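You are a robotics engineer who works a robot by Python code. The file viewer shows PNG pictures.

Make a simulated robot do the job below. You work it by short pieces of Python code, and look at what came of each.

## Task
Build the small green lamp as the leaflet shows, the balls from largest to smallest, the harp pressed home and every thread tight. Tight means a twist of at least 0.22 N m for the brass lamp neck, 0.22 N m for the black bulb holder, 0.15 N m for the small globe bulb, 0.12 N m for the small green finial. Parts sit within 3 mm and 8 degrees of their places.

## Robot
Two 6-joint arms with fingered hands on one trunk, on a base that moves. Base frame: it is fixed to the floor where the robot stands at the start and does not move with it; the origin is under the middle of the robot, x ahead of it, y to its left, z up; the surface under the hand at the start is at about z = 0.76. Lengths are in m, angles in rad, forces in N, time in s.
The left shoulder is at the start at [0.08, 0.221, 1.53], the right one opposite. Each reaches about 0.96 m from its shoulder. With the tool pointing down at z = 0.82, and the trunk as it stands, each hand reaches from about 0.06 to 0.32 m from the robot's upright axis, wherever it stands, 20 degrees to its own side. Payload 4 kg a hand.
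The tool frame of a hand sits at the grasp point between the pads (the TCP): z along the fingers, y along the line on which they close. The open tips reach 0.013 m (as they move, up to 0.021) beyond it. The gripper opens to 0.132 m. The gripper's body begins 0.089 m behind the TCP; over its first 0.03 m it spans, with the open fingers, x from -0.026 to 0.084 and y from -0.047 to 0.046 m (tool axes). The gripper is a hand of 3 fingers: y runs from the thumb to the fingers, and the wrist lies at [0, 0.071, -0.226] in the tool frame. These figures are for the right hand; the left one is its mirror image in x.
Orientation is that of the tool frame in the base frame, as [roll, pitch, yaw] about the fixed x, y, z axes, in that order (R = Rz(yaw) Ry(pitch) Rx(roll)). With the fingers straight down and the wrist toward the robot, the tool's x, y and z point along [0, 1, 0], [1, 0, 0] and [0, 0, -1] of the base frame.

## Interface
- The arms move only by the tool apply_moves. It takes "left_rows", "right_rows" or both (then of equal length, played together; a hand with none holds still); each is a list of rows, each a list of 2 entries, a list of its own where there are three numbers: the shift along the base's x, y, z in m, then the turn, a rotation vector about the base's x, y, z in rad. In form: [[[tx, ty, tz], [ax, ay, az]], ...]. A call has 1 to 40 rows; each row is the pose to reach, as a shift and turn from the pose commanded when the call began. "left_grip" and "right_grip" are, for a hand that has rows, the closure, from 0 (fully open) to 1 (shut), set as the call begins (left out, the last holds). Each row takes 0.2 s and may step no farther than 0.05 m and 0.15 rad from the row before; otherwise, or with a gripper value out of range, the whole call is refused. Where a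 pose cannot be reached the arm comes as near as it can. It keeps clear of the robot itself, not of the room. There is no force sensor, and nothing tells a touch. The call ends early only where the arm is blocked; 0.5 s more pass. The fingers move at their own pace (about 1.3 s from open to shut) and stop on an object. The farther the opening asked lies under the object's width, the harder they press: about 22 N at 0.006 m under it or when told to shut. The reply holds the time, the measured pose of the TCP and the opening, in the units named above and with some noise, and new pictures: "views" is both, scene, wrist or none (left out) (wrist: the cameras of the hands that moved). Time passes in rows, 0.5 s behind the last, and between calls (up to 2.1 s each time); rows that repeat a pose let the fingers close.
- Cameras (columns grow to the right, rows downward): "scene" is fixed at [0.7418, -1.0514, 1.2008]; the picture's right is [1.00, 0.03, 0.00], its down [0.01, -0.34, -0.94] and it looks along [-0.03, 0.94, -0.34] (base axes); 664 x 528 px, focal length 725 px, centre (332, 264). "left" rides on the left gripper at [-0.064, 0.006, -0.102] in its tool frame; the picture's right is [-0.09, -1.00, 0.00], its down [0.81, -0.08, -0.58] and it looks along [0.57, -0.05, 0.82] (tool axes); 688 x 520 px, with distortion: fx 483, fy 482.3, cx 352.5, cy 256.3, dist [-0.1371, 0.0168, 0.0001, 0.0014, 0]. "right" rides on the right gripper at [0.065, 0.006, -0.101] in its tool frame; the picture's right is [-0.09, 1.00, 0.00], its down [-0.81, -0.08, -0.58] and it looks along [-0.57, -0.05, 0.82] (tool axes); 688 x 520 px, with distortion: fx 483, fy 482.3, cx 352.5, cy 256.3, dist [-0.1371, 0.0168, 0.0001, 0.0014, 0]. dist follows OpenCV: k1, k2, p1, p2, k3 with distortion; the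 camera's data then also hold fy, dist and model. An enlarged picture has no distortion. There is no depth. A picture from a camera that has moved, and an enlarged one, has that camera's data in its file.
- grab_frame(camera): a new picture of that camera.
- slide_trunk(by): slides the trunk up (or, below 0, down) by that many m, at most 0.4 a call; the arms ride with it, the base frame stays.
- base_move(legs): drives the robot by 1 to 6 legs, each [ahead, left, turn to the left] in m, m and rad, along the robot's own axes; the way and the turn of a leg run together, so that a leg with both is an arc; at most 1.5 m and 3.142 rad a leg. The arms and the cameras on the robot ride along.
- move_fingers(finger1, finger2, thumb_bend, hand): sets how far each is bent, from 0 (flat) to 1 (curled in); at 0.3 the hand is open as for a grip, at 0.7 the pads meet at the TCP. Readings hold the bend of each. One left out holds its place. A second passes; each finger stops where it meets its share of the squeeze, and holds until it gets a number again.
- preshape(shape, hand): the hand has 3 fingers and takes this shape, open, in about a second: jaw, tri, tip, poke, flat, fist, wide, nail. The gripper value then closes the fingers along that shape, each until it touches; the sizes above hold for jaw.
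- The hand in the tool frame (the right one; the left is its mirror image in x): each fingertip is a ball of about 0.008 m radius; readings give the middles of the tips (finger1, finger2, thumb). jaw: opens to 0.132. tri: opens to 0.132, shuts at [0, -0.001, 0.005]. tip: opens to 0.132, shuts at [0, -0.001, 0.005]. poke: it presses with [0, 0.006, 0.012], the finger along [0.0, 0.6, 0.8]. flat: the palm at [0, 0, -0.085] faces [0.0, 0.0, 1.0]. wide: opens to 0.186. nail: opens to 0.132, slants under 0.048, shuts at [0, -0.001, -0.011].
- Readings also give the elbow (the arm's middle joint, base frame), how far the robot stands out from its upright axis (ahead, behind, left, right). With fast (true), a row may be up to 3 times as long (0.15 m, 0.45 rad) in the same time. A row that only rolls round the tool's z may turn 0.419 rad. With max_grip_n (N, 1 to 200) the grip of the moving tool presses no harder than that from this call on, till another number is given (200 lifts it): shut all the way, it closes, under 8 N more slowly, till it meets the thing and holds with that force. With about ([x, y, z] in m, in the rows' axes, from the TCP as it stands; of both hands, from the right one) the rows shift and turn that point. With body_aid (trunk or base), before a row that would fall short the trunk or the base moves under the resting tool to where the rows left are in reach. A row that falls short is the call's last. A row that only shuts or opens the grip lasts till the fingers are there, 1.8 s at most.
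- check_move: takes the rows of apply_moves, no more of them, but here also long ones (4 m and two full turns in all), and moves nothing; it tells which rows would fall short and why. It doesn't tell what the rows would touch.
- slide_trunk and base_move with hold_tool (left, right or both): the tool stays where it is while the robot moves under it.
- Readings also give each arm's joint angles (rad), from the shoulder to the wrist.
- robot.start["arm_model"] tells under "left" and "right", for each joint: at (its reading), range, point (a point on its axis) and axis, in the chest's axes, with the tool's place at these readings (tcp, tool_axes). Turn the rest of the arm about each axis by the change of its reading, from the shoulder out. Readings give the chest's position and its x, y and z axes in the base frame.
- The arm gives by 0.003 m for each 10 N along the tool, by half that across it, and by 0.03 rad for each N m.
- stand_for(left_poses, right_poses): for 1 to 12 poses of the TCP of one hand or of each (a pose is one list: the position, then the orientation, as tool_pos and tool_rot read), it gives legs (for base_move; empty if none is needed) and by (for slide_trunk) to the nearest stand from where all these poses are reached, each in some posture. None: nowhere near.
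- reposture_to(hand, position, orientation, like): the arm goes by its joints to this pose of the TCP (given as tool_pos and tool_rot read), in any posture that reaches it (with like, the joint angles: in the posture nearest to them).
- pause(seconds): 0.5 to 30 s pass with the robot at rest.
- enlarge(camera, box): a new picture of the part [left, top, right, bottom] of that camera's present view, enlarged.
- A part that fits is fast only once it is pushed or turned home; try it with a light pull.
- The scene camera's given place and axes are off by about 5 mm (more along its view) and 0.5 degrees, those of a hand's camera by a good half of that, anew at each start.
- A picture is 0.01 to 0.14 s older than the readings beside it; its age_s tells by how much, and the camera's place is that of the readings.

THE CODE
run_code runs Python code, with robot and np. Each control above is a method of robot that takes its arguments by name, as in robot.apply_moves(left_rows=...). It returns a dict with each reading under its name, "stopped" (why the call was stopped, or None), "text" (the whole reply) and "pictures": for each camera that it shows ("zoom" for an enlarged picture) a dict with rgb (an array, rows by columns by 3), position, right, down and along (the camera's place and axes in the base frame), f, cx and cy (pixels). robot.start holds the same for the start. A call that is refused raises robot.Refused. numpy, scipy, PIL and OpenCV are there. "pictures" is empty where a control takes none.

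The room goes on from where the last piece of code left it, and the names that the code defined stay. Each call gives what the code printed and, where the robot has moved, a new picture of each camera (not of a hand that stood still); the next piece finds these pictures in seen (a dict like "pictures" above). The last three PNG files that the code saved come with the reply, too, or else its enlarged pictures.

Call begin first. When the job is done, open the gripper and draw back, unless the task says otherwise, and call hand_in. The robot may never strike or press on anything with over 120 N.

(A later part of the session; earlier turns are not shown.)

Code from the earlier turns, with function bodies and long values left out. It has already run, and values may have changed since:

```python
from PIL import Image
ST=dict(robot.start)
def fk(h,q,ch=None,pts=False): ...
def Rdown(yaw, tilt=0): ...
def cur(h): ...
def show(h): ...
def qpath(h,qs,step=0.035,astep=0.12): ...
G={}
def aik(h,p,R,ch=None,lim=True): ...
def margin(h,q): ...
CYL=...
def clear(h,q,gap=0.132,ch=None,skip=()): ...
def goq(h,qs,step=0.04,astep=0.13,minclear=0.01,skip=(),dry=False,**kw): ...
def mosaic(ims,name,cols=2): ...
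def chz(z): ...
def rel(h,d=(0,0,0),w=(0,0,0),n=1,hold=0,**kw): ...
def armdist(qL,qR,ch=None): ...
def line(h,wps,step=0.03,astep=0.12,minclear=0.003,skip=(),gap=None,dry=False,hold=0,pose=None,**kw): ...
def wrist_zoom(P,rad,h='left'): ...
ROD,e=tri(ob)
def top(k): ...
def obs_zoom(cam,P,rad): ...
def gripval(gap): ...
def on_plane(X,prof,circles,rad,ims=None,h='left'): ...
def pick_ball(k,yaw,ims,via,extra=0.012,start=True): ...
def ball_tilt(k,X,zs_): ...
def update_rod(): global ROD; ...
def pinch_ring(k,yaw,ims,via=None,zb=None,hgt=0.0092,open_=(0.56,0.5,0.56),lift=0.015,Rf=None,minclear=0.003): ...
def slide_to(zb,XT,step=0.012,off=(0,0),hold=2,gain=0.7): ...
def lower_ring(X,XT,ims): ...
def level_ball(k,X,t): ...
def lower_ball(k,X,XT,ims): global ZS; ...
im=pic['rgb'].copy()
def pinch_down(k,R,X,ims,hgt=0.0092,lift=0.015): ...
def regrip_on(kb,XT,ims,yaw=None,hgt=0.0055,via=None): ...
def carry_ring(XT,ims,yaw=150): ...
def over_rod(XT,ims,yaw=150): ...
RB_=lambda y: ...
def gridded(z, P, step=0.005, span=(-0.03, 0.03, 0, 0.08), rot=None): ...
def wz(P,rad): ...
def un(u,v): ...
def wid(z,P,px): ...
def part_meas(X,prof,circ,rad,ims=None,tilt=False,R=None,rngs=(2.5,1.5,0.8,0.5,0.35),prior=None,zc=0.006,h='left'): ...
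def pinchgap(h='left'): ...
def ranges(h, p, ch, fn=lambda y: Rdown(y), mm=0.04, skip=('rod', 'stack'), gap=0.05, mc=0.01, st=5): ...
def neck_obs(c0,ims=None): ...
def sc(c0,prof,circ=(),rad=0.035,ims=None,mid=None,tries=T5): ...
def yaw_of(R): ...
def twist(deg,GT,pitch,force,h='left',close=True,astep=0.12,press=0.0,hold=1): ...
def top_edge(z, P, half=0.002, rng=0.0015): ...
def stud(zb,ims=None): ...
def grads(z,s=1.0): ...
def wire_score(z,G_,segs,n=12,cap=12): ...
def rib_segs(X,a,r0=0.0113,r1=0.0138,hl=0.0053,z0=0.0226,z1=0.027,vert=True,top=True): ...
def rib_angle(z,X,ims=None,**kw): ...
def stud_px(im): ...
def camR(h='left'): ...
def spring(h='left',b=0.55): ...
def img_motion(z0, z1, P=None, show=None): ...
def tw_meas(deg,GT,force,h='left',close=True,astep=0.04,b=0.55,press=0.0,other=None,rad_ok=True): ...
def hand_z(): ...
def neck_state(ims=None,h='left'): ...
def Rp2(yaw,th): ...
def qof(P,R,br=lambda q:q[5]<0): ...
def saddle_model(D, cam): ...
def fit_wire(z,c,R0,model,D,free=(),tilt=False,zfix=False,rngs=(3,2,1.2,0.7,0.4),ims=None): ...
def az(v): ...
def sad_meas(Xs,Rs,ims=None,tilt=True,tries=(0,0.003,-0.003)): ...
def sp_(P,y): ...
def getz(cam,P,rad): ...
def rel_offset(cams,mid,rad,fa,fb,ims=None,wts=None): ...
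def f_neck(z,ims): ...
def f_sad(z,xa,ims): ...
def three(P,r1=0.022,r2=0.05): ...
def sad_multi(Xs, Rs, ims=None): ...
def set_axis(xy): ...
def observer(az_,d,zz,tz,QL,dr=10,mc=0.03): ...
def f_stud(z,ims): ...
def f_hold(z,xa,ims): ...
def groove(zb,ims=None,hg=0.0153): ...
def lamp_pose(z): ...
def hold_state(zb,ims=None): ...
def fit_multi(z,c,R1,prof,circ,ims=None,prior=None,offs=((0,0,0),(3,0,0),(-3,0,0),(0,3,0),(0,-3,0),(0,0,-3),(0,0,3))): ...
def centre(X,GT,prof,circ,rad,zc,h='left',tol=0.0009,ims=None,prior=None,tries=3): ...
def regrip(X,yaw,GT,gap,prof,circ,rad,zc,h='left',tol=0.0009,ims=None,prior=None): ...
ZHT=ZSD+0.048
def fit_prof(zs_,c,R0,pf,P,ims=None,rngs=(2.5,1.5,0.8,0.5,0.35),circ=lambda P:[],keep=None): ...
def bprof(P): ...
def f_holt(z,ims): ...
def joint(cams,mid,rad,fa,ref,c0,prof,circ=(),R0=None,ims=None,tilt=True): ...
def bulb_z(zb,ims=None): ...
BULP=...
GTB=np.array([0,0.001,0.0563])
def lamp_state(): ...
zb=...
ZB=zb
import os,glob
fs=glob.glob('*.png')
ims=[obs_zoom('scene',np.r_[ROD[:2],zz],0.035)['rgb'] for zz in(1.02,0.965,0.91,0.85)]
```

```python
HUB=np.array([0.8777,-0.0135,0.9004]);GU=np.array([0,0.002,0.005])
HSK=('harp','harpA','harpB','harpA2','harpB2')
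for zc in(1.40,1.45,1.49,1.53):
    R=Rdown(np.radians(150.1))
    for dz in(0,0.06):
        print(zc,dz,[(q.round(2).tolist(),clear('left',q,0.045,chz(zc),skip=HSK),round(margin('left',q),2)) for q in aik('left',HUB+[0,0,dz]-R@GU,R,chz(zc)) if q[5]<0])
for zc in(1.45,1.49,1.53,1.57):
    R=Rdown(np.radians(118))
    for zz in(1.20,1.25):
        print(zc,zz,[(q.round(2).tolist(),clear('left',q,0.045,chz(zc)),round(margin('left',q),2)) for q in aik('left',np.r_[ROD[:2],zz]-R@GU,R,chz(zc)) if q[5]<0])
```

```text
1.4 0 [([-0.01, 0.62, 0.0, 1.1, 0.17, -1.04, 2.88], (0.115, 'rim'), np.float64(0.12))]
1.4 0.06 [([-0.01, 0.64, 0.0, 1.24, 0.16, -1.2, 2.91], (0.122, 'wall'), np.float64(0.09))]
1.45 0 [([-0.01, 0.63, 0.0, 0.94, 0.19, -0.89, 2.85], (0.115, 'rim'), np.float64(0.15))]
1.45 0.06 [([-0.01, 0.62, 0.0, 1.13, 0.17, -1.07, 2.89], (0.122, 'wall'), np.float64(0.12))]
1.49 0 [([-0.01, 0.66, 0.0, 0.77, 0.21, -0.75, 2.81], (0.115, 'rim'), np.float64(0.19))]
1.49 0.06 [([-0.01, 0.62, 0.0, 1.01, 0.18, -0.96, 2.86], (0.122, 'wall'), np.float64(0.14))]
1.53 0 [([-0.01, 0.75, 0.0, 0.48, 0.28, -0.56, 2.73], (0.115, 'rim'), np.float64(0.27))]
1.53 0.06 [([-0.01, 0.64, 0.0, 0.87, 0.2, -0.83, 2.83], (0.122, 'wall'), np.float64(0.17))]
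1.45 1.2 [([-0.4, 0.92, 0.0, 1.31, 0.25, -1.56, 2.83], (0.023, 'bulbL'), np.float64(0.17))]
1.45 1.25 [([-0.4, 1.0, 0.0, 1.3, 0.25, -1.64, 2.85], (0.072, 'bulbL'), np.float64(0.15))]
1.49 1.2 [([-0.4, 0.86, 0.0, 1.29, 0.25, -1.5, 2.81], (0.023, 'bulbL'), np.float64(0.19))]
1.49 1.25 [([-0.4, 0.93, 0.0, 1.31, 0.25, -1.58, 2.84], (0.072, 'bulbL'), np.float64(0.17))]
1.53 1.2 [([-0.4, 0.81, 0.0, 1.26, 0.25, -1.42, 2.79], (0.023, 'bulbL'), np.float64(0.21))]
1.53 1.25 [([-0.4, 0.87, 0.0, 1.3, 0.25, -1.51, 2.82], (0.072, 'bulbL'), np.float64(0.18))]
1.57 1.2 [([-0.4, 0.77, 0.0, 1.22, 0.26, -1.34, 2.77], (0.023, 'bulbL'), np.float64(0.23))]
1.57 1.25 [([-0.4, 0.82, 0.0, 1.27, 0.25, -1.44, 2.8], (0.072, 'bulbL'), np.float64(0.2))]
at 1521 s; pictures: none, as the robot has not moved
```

```python
import inspect
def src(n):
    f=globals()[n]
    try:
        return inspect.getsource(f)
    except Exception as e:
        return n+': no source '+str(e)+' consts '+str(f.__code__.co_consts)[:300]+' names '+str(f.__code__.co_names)
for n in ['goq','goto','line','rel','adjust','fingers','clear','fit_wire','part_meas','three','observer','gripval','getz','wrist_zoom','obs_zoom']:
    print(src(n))
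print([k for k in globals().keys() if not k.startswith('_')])
```

```text
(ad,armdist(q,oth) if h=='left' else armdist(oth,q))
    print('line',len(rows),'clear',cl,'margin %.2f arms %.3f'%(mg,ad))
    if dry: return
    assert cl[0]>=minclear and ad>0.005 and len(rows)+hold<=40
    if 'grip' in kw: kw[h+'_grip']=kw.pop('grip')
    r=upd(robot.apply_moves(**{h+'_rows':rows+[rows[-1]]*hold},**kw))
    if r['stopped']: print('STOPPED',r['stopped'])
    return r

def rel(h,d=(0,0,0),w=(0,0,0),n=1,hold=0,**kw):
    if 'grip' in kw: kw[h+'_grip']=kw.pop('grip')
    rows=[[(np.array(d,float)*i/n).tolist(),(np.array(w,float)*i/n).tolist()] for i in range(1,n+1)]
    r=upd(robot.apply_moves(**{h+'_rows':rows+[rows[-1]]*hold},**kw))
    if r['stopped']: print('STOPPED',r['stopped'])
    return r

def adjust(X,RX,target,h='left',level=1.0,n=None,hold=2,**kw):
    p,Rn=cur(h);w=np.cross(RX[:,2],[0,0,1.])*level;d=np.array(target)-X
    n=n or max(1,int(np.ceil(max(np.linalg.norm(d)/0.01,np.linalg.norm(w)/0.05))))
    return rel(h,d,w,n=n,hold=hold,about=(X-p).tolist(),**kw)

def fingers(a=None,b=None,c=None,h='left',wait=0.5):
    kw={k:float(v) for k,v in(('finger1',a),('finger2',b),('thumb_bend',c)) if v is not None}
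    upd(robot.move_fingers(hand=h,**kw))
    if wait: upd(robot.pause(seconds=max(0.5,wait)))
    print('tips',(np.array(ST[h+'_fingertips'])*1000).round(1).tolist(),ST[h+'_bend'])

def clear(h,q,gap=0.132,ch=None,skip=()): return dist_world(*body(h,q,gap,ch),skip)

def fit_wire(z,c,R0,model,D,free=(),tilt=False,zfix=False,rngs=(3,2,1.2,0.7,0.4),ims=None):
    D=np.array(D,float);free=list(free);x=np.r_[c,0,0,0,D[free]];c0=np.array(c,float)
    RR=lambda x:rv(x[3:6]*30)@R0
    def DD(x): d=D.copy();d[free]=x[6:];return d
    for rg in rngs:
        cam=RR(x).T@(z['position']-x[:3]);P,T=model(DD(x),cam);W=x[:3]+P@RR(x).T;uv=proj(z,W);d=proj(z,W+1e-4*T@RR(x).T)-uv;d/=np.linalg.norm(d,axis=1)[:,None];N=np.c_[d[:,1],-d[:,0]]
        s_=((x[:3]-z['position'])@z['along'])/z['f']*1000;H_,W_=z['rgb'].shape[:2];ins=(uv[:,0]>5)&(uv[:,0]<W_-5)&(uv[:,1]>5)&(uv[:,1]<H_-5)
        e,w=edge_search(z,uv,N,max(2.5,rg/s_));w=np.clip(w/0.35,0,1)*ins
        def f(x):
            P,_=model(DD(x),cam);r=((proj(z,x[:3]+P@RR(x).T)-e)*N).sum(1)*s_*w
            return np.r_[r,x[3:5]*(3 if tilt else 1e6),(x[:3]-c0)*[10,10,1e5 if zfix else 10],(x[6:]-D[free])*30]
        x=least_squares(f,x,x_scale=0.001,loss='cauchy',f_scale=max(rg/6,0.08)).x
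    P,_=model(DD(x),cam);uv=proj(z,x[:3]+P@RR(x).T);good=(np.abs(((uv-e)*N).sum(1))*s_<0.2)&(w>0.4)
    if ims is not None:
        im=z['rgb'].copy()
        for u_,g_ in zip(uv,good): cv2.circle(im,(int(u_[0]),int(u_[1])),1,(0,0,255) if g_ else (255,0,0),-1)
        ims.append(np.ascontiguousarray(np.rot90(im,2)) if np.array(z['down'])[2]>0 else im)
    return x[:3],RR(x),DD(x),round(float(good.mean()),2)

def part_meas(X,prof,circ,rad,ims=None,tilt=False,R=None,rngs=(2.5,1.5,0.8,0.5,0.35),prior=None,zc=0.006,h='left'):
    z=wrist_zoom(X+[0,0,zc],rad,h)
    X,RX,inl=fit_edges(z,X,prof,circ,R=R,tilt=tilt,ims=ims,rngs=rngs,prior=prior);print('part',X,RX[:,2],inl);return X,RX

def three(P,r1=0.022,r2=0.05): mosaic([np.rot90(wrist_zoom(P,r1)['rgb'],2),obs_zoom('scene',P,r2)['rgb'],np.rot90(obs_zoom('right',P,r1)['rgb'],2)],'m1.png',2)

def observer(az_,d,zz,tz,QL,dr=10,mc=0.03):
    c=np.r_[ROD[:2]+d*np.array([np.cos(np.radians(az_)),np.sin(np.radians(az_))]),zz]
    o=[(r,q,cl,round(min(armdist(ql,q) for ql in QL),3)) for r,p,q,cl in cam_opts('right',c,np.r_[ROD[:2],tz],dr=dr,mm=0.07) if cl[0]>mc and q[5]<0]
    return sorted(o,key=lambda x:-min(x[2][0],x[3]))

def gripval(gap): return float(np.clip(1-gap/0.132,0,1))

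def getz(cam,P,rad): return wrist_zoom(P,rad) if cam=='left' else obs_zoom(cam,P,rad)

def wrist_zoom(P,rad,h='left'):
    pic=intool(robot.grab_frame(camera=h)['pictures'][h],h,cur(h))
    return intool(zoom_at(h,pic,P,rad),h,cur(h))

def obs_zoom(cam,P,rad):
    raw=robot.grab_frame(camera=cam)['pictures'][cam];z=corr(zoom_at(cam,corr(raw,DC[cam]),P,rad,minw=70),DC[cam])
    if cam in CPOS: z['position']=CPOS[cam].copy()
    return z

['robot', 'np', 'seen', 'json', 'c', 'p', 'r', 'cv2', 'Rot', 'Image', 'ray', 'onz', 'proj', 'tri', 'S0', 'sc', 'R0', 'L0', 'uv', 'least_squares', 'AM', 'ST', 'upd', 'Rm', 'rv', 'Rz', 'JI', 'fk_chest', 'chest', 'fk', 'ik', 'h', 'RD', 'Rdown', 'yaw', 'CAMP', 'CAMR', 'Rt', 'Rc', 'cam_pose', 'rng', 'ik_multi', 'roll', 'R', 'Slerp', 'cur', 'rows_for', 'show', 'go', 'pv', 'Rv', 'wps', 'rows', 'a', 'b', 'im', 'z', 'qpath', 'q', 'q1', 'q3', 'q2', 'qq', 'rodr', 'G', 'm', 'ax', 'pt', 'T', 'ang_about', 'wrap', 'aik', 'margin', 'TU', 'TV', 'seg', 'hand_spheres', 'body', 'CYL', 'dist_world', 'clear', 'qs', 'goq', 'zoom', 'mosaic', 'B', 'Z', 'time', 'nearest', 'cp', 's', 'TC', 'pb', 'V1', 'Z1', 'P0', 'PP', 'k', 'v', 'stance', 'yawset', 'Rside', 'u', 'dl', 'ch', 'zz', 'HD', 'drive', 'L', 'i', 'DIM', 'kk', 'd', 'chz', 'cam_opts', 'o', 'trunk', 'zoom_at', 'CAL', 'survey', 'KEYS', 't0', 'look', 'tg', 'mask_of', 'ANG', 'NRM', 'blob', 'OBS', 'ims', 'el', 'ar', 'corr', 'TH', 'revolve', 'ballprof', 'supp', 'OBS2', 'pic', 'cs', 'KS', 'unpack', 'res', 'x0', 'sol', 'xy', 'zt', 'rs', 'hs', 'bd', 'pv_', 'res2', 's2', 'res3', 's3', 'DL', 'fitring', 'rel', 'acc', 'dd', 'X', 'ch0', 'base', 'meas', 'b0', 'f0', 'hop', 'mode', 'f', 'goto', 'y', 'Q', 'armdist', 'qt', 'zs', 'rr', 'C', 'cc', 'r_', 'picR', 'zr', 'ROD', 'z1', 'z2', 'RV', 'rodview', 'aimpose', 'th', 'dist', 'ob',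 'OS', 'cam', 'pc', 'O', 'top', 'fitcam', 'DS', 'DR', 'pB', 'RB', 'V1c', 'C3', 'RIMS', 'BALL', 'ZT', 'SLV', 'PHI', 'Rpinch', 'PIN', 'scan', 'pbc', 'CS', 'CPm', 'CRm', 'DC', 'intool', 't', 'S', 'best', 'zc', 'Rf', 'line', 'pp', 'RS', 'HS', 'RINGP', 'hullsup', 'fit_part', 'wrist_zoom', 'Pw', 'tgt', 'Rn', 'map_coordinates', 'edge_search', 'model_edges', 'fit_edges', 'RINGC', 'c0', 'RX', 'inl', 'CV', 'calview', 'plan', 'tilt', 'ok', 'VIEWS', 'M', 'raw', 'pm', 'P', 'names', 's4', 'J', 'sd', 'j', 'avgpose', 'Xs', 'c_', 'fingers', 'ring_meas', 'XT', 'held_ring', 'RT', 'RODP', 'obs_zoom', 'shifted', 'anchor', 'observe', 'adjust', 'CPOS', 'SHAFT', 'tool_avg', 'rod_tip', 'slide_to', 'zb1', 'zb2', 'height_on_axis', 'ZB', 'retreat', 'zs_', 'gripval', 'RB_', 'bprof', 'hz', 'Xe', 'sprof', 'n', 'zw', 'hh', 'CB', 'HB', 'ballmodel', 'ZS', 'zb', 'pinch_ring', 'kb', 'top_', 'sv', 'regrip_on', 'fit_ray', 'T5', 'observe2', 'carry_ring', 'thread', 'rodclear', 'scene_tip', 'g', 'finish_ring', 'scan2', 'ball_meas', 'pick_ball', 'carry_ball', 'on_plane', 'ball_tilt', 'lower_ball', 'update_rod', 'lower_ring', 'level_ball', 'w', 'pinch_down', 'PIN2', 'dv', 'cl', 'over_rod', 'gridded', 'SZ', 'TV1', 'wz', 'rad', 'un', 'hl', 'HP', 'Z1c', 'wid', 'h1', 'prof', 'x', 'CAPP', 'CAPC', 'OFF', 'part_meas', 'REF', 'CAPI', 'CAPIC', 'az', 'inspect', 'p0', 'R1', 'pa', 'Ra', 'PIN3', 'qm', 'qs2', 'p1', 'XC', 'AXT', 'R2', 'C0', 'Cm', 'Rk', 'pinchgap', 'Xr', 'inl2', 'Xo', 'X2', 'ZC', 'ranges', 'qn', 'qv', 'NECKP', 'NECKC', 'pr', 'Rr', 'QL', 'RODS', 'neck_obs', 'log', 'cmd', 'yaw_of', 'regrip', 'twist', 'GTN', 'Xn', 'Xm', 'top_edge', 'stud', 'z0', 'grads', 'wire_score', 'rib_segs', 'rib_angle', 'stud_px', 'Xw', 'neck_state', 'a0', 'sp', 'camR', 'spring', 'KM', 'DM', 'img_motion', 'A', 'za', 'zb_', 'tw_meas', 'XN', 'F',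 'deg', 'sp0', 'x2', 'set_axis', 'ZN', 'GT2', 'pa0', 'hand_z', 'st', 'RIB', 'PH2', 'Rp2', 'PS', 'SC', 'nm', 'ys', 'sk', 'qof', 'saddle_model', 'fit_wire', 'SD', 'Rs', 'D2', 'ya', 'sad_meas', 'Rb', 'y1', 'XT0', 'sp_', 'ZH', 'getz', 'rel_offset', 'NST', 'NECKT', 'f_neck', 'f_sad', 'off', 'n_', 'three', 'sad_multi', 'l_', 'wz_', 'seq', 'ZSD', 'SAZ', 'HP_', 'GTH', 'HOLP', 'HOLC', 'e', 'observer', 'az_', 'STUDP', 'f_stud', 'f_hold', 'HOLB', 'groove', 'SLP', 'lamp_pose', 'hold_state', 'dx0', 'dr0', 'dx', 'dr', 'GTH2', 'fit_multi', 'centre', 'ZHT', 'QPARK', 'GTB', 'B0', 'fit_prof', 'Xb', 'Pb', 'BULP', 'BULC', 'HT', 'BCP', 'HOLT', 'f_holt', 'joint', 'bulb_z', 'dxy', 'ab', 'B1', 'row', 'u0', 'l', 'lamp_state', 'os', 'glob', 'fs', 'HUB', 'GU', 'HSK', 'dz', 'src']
at 1521 s; pictures: none, as the robot has not moved
```

```python
from PIL import Image
a=robot.grab_frame(camera='scene')['pictures']['scene']
b=robot.grab_frame(camera='right')['pictures']['right']
c=robot.grab_frame(camera='left')['pictures']['left']
Image.fromarray(a['rgb']).save('s.png');Image.fromarray(b['rgb']).save('r.png');Image.fromarray(c['rgb']).save('l.png')
```

```text
at 1521 s; pictures: s.png, r.png, l.png
```

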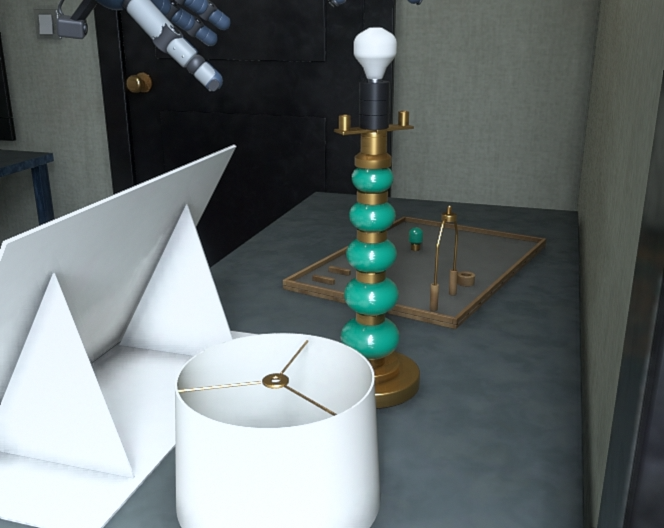

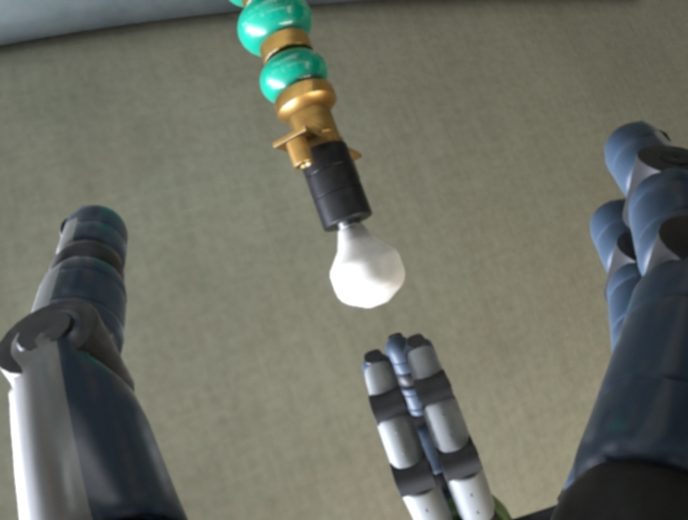

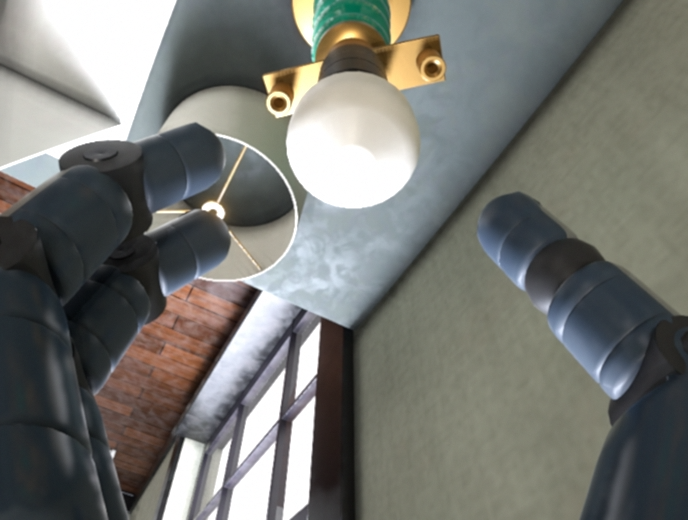

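```python
br2=lambda q:q[5]<0 and q[6]>0
HYAW=150.1
Rh=Rdown(np.radians(HYAW))
Ph=HUB-Rh@GU
for dz in (0,0.03,0.06,0.1,0.15,0.2,0.3):
    q=qof(Ph+[0,0,dz],Rh,br2)
    print(dz,None if q is None else (q.round(2),round(margin('left',q),2),clear('left',q,0.06,skip=HSK)))
p,R=cur('left');print(p,np.degrees(yaw_of(R)) if abs(yaw_of(R))<7 else yaw_of(R))
print(G['left']['lo'],G['left']['hi'])
qa=qof(p+[0,0,0.04],R,lambda q:q[5]<0 and q[6]<0);print(qa)
qb=qof(np.array([0.78,-0.02,1.22]),R,lambda q:q[5]<0 and q[6]<0);print(qb)
qc=qof(Ph+[0,0,0.15],Rh,br2)
goq('left',[qa,qb,qc],dry=True)
Q=qpath('left',[qa,qb,qc],0.04,0.13)
print(min(armdist(q,ST['right_joint angles']) for q in Q))
for q in Q[::4]:
    print(q.round(2),fk('left',q)[0].round(3),clear('left',q,0.066))
```

```text
0 (array([-0.01,  0.66,  0.  ,  0.77,  0.21, -0.76,  2.81]), np.float64(0.19), (0.115, 'rim'))
0.03 (array([-0.01,  0.63,  0.  ,  0.91,  0.19, -0.86,  2.84]), np.float64(0.16), (0.121, 'wall'))
0.06 (array([-0.01,  0.62,  0.  ,  1.01,  0.18, -0.96,  2.86]), np.float64(0.14), (0.121, 'wall'))
0.1 (array([-0.01,  0.62,  0.  ,  1.13,  0.17, -1.07,  2.89]), np.float64(0.12), (0.121, 'wall'))
0.15 (array([-0.01,  0.64,  0.  ,  1.24,  0.16, -1.2 ,  2.91]), np.float64(0.09), (0.121, 'wall'))
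0.2 (array([-0.01,  0.68,  0.  ,  1.32,  0.15, -1.32,  2.93]), np.float64(0.07), (0.121, 'wall'))
0.3 (array([-0.01,  0.8 ,  0.  ,  1.41,  0.15, -1.53,  2.96]), np.float64(0.04), (0.121, 'wall'))
[ 0.7597 -0.2567  1.2064] 189.90050024071093
[-1.8675 -1.1519  0.0349 -2.8623 -2.0071 -3.002 ] [1.8675 2.1642 2.5656 2.8623 2.0071 3.002 ]
[-0.5253  0.9763  0.      1.1879 -0.5702 -1.704  -2.3713]
[-0.17    0.6462  0.      1.7718 -0.3984 -1.8024 -2.7302]
rows 55 clear (0.059, 'bulbL') margin 0.093
0.09753549326723954
[-0.53  0.98  0.    1.19 -0.57 -1.7  -2.37] [ 0.76  -0.257  1.246] (0.066, 'bulbL')
[-0.32  0.79  0.    1.52 -0.47 -1.76 -2.58] [ 0.787 -0.122  1.229] (0.102, 'bulbL')
[-0.17  0.65  0.    1.76 -0.39 -1.79 -2.61] [ 0.785 -0.032  1.217] (0.18, 'bulbL')
[-0.15  0.65  0.    1.71 -0.34 -1.74 -2.13] [ 0.813 -0.074  1.215] (0.132, 'bulbL')
[-0.14  0.65  0.    1.67 -0.29 -1.69 -1.65] [ 0.849 -0.104  1.225] (0.121, 'bulbL')
[-0.13  0.65  0.    1.62 -0.24 -1.64 -1.17] [ 0.89  -0.116  1.24 ] (0.136, 'wall')
[-0.11  0.64  0.    1.58 -0.2  -1.58 -0.69] [ 0.93  -0.107  1.253] (0.096, 'wall')
[-0.1   0.64  0.    1.53 -0.15 -1.53 -0.21] [ 0.962 -0.079  1.257] (0.071, 'wall')
[-0.08  0.64  0.    1.49 -0.1  -1.48  0.27] [ 0.981 -0.041  1.246] (0.063, 'wall')
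[-0.07  0.64  0.    1.44 -0.06 -1.43  0.75] [ 0.985 -0.002  1.22 ] (0.072, 'wall')
[-0.06  0.64  0.    1.4  -0.01 -1.38  1.23] [0.973 0.028 1.182] (0.095, 'wall')
[-0.04  0.64  0.    1.35  0.04 -1.33  1.71] [0.949 0.041 1.137] (0.111, 'wall')
[-0.03  0.64  0.    1.31  0.09 -1.28  2.19] [0.919 0.033 1.096] (0.124, 'wall')
[-0.02  0.64  0.    1.26  0.13 -1.22  2.67] [0.89  0.005 1.065] (0.122, 'wall')
at 1521 s; pictures: none, as the robot has not moved
```

```python
goq('left',[qa,qb]);
goq('left',[qc]);
```

```text
rows 8 clear (0.059, 'bulbL') margin 0.205
left pos [ 0.7842 -0.0202  1.2211] rot [ 3.138 -0.002 -1.391] gap 0.0653 q [-0.169  0.653  0.     1.773 -0.401 -1.812 -2.726] t 1523.3
rows 47 clear (0.063, 'wall') margin 0.093
left pos [ 0.8827 -0.015   1.0499] rot [-3.138 -0.007 -2.094] gap 0.0653 q [-0.005  0.634  0.     1.241  0.166 -1.19   2.904] t 1534.3
at 1534 s; pictures: scene, left
```

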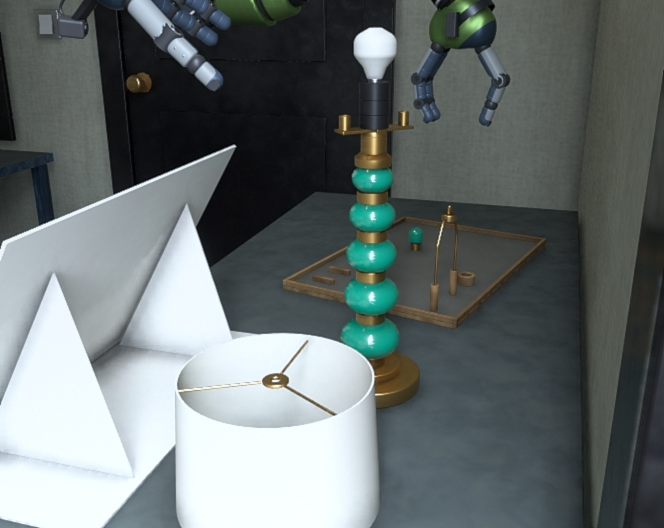

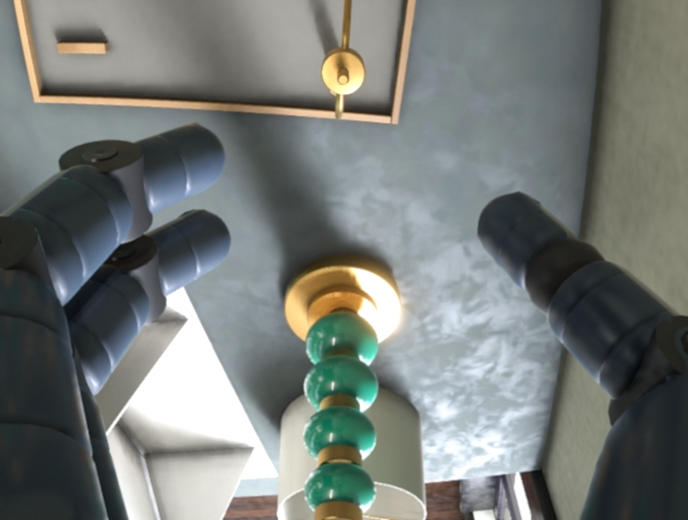

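```python
line('left',[(Ph+[0,0,0.04],Rh)],skip=HSK,hold=2)
ims=[np.rot90(wrist_zoom(HUB,0.025)['rgb'],2),obs_zoom('scene',HUB-[0,0,0.05],0.08)['rgb'],obs_zoom('scene',HUB,0.03)['rgb']]
mosaic(ims,'m1.png',2);show('left')
```

```text
line 4 clear (0.118, 'wall') margin 0.11 arms 0.222
left pos [ 0.8816 -0.0135  0.9435] rot [-3.139  0.005 -2.095] gap 0.0653 q [-0.009  0.614  0.     0.967  0.185 -0.901  2.845] t 1535.7
at 1536 s; pictures: scene, left, m1.png
```

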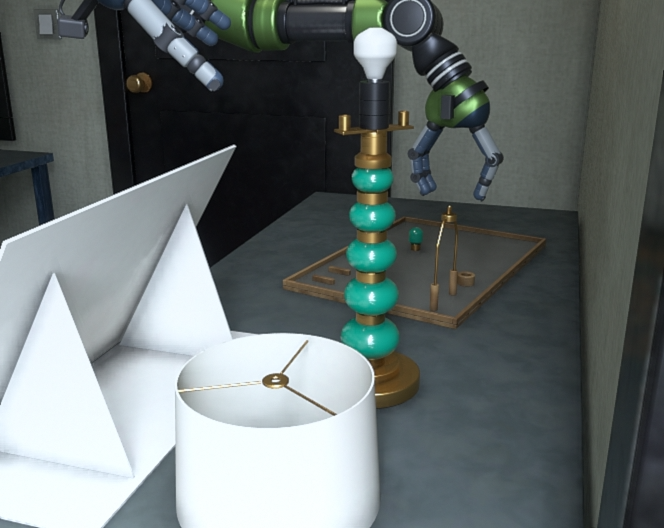

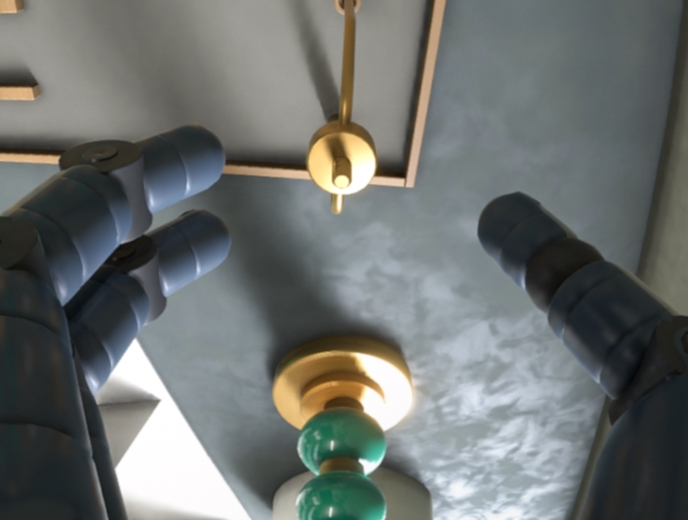

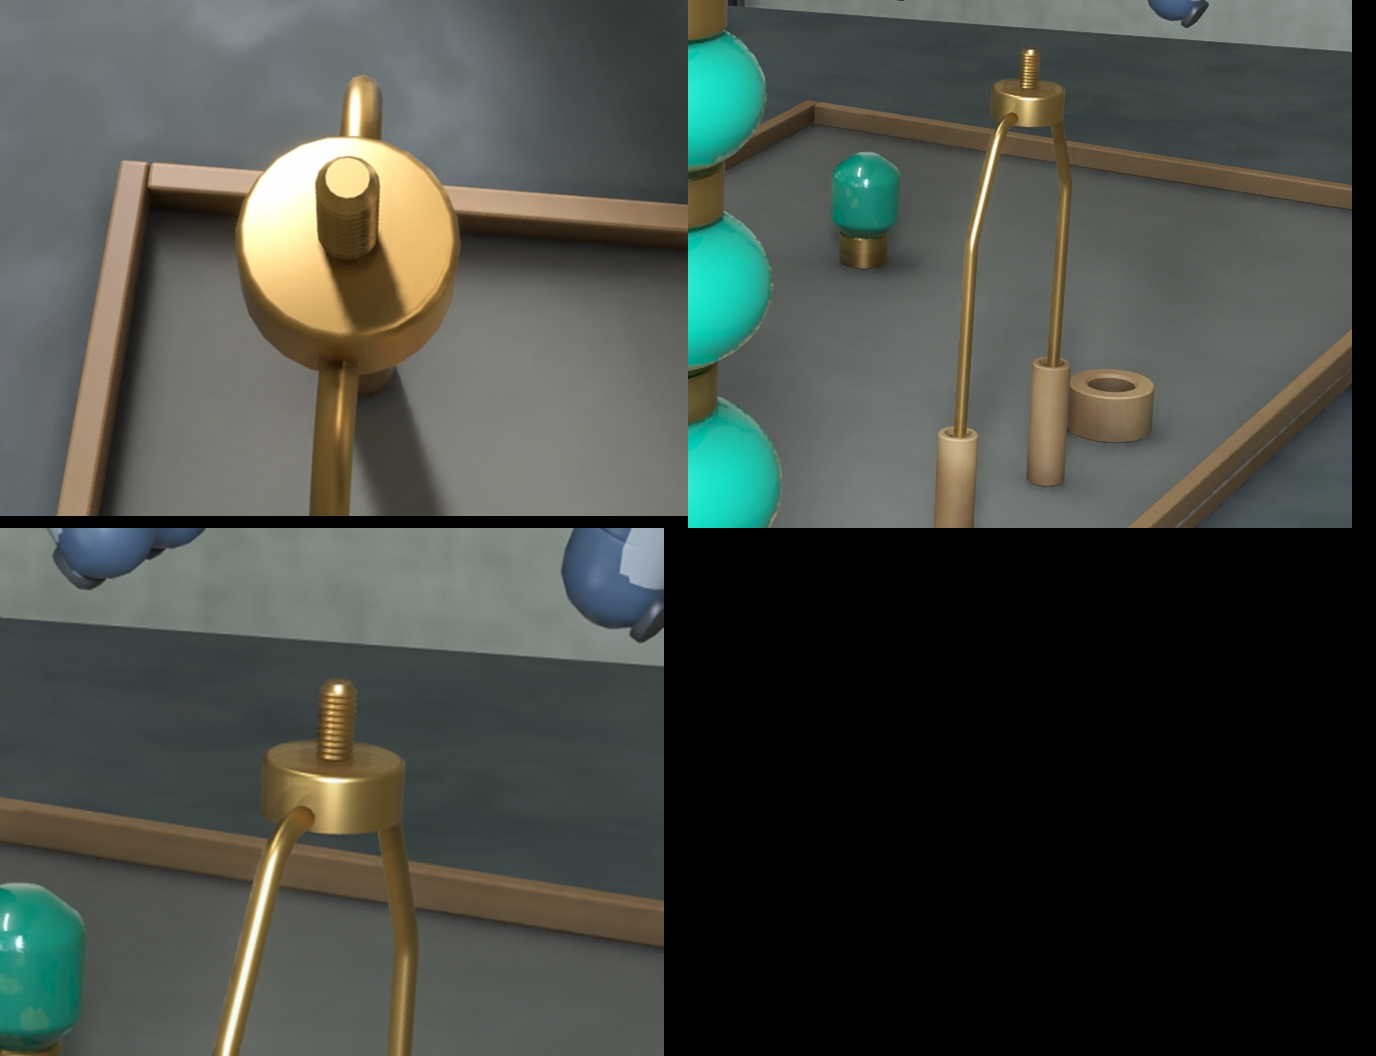

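```python
zw=wrist_zoom(HUB,0.025);zs=obs_zoom('scene',HUB,0.03)
hubp=lambda P:[(P[0]-0.0004,-P[1]/2),(P[0],-P[1]/2+0.0004),(P[0],P[1]/2-0.0004),(P[0]-0.0004,P[1]/2)]
ims=[]
X_,R_,P_=fit_prof([zw,zs],HUB,np.eye(3),hubp,np.array([0.0115,0.009]),ims=ims)
print(X_,R_[:,2],P_)
X2,R2,P2=fit_prof([zs],X_,np.eye(3),hubp,P_,ims=ims);print(X2,R2[:,2],P2)
mosaic(ims,'m1.png',2)
```

```text
[ 0.8775 -0.013   0.901 ] [ 0.0111 -0.0067  0.9999] [0.0108 0.0091]
[ 0.8768 -0.0186  0.9025] [ 0.0115 -0.0045  0.9999] [0.0108 0.0091]
at 1536 s; pictures: m1.png
```

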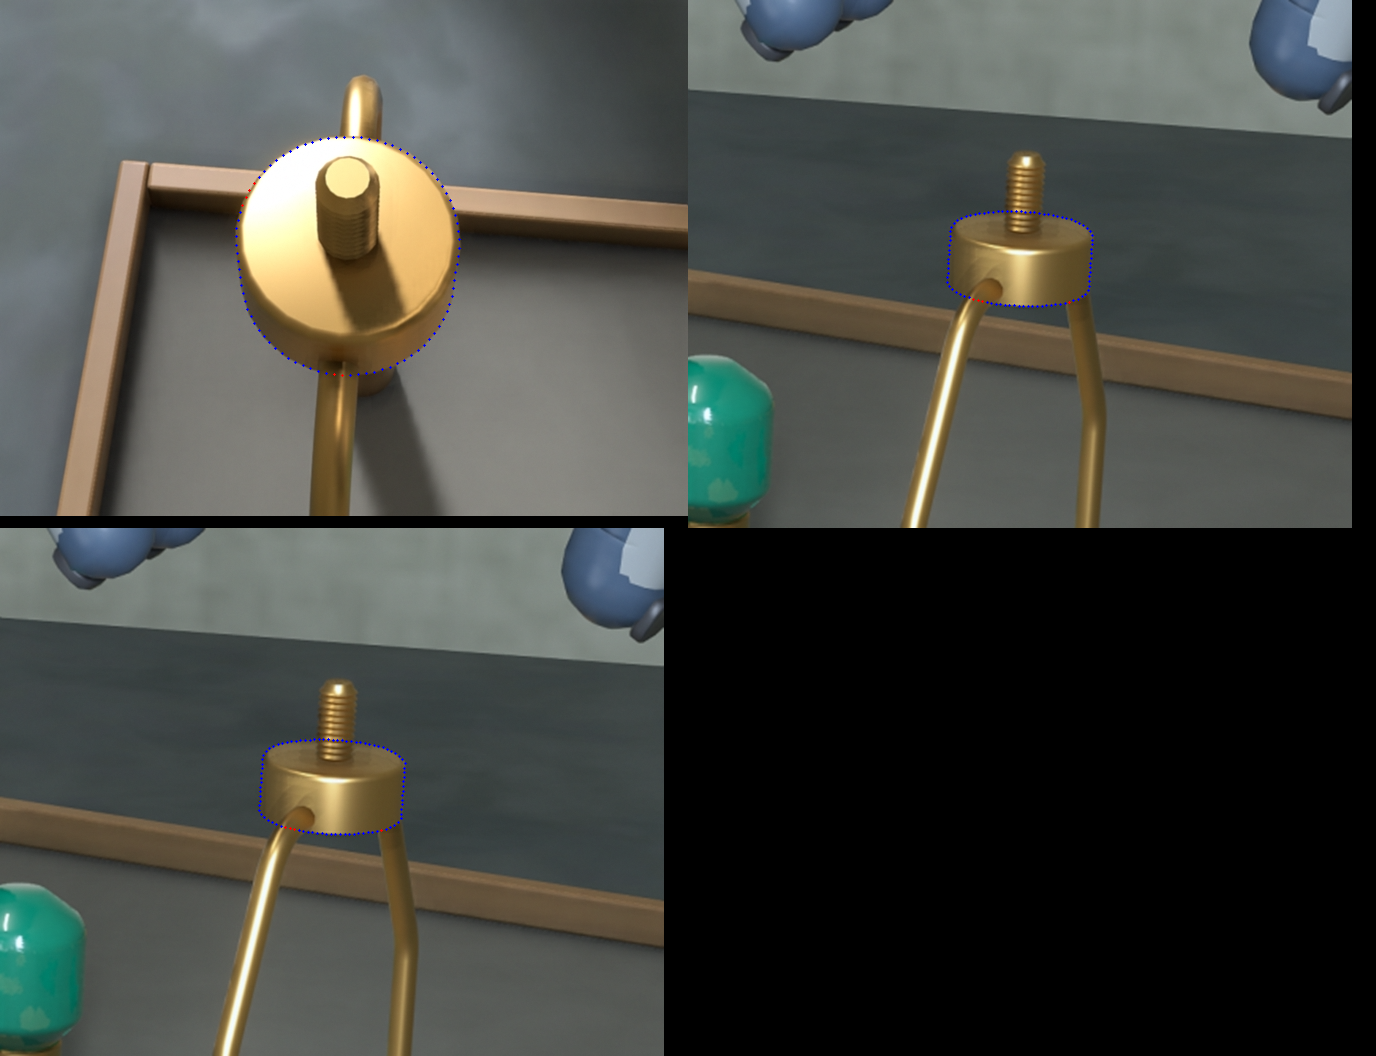

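```python
HUB=X_.copy();HUBP=hubp([0.0109,0.009]);HUBC=[(0.0105,0.0045)]
GU=np.array([0,0.002,0.0052])
Ph=HUB-Rh@GU
line('left',[(Ph+[0,0,0.015],Rh)],skip=HSK,hold=2,step=0.015,grip=gripval(0.045))
line('left',[(Ph,Rh)],skip=HSK,hold=2,step=0.008)
ims=[];Xh=centre(HUB,GU,HUBP,HUBC,0.025,0.0,ims=ims,tol=0.0007)
print(Xh,ST['left_fingertips'])
ims=[ims[-1],obs_zoom('scene',HUB,0.03)['rgb']];mosaic(ims,'m1.png',2);show('left')
```

```text
line 2 clear (0.12, 'wall') margin 0.17 arms 0.222
line 3 clear (0.116, 'rim') margin 0.18 arms 0.222
grip off [-0.1 -0.3 -1.7] [0.83] 0 [ 0.8775 -0.0145  0.9019] [[-0.0121, 0.0307, 0.0048], [0.0114, 0.0314, 0.0062], [-0.001, -0.0307, 0.0044]]
left pos [ 0.8789 -0.0154  0.9054] rot [ 3.14   0.004 -2.085] gap 0.0437 q [-0.012  0.634  0.     0.819  0.195 -0.775  2.831] t 1538.2
at 1538 s; pictures: scene, left, m1.png
```

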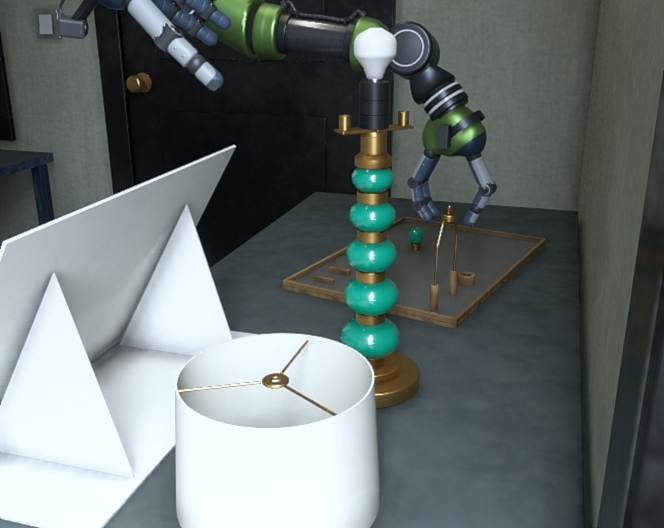

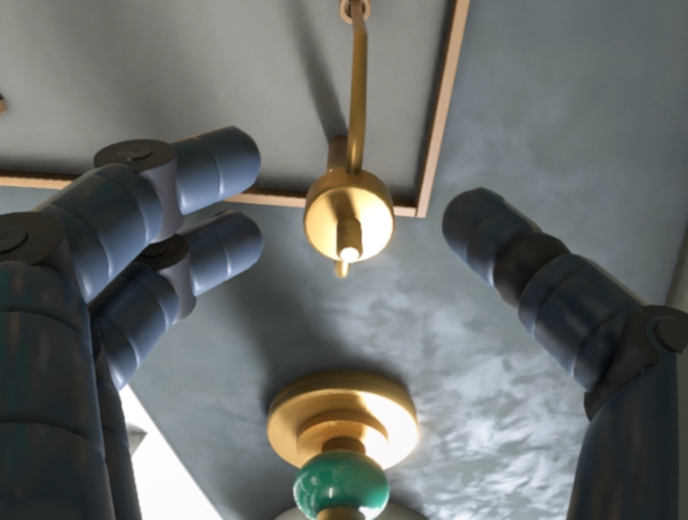

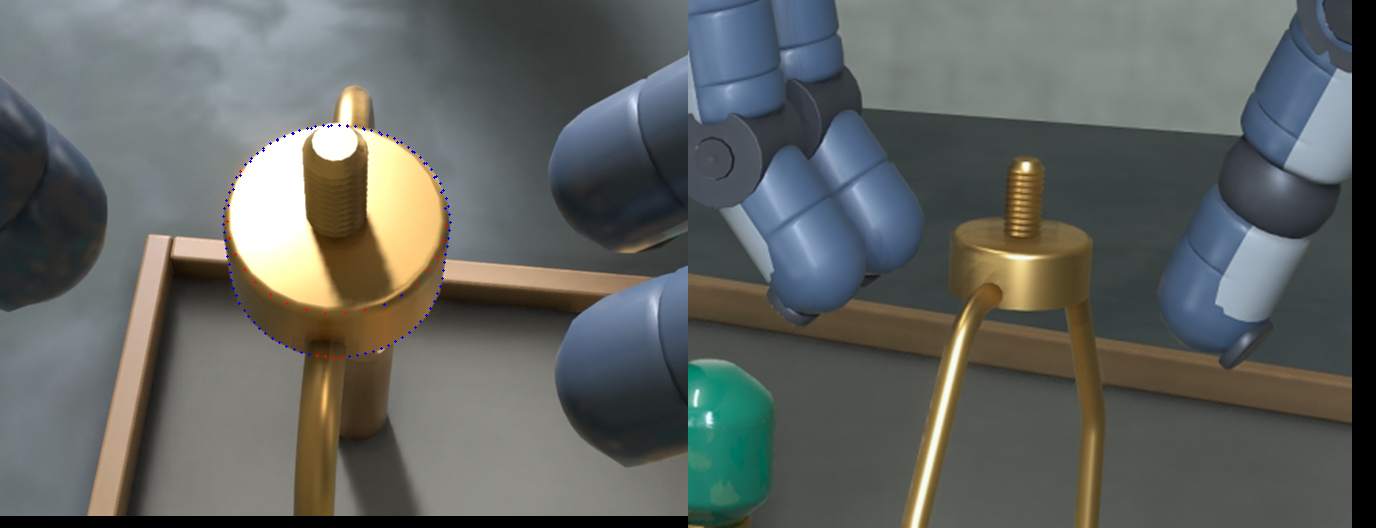

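```python
rel('left',[0,0,0.001],hold=2)
ims=[];Xh=centre(Xh,GU,HUBP,HUBC,0.025,0.0,ims=ims,tol=0.0007)
rel('left',[0,0,0],hold=5,grip=1.0,max_grip_n=8)
print(ST['left_fingertips'],ST['left_finger_gap'])
p,R=cur('left');ims=[]
Xh,Rx=part_meas(Xh,HUBP,HUBC,0.025,ims=ims,tilt=True,zc=0)
print((R.T@(Xh-p)*1000).round(2))
ims=[ims[-1],obs_zoom('scene',HUB,0.03)['rgb'],obs_zoom('scene',HUB-[0,0,0.06],0.08)['rgb']];mosaic(ims,'m1.png',2);show('left')
```

```text
grip off [-0.5 -0.1  0.2] [0.82] 0 [[-0.0129, 0.0162, 0.0043], [0.012, 0.0161, 0.0069], [0.0002, -0.014, 0.0039]] 0.0112
part [ 0.8768 -0.0121  0.9017] [-0.0587  0.0035  0.9983] [0.75]
[-0.24  3.54  5.82]
left pos [ 0.8798 -0.0141  0.9075] rot [ 3.14   0.004 -2.085] gap 0.0112 q [-0.012  0.634  0.     0.826  0.194 -0.78   2.833] t 1541.5
at 1542 s; pictures: scene, left, m1.png
```

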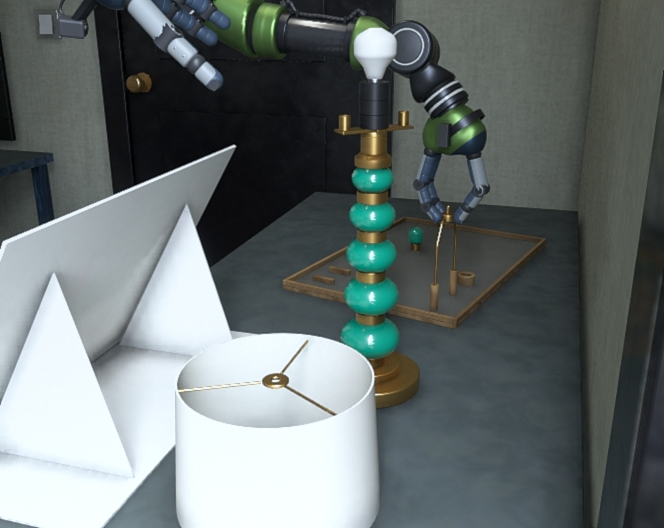

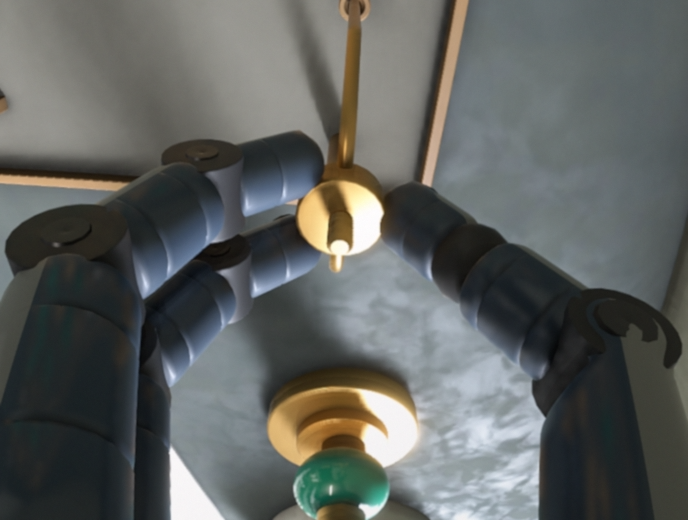

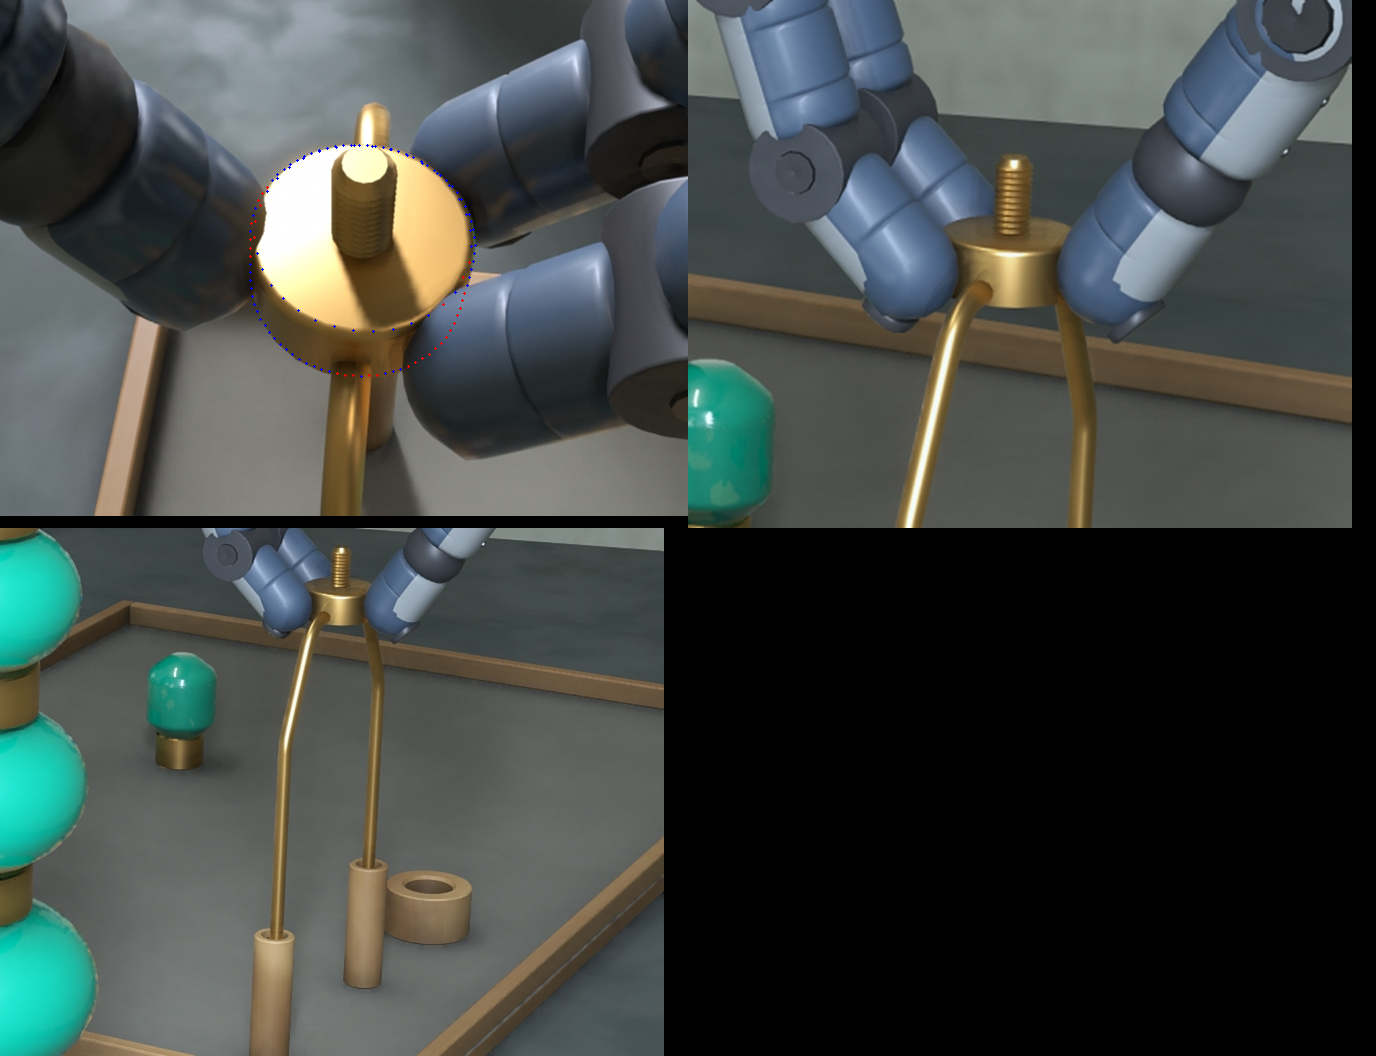

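```python
rel('left',[0,0,0],hold=2,grip=1.0,max_grip_n=14)
rel('left',[0,0,0.016],n=4,hold=1)
a=obs_zoom('scene',HUB-[0,0,0.05],0.09)['rgb']
rel('left',[0,0,0.05],n=8,hold=2)
p,R=cur('left');Xh=p+R@GU
b=obs_zoom('scene',Xh-[0,0,0.065],0.095)['rgb']
mosaic([a,b],'m1.png',2);show('left');print(ST['left_fingertips'])
```

```text
left pos [ 0.8772 -0.0132  0.9716] rot [ 3.14   0.006 -2.085] gap 0.0124 q [-0.012  0.597  0.     1.077  0.162 -0.991  2.882] t 1545.5
[[-0.0129, 0.0162, 0.0043], [0.012, 0.0142, 0.0051], [-0.0005, -0.0127, 0.0031]]
at 1546 s; pictures: scene, left, m1.png
```

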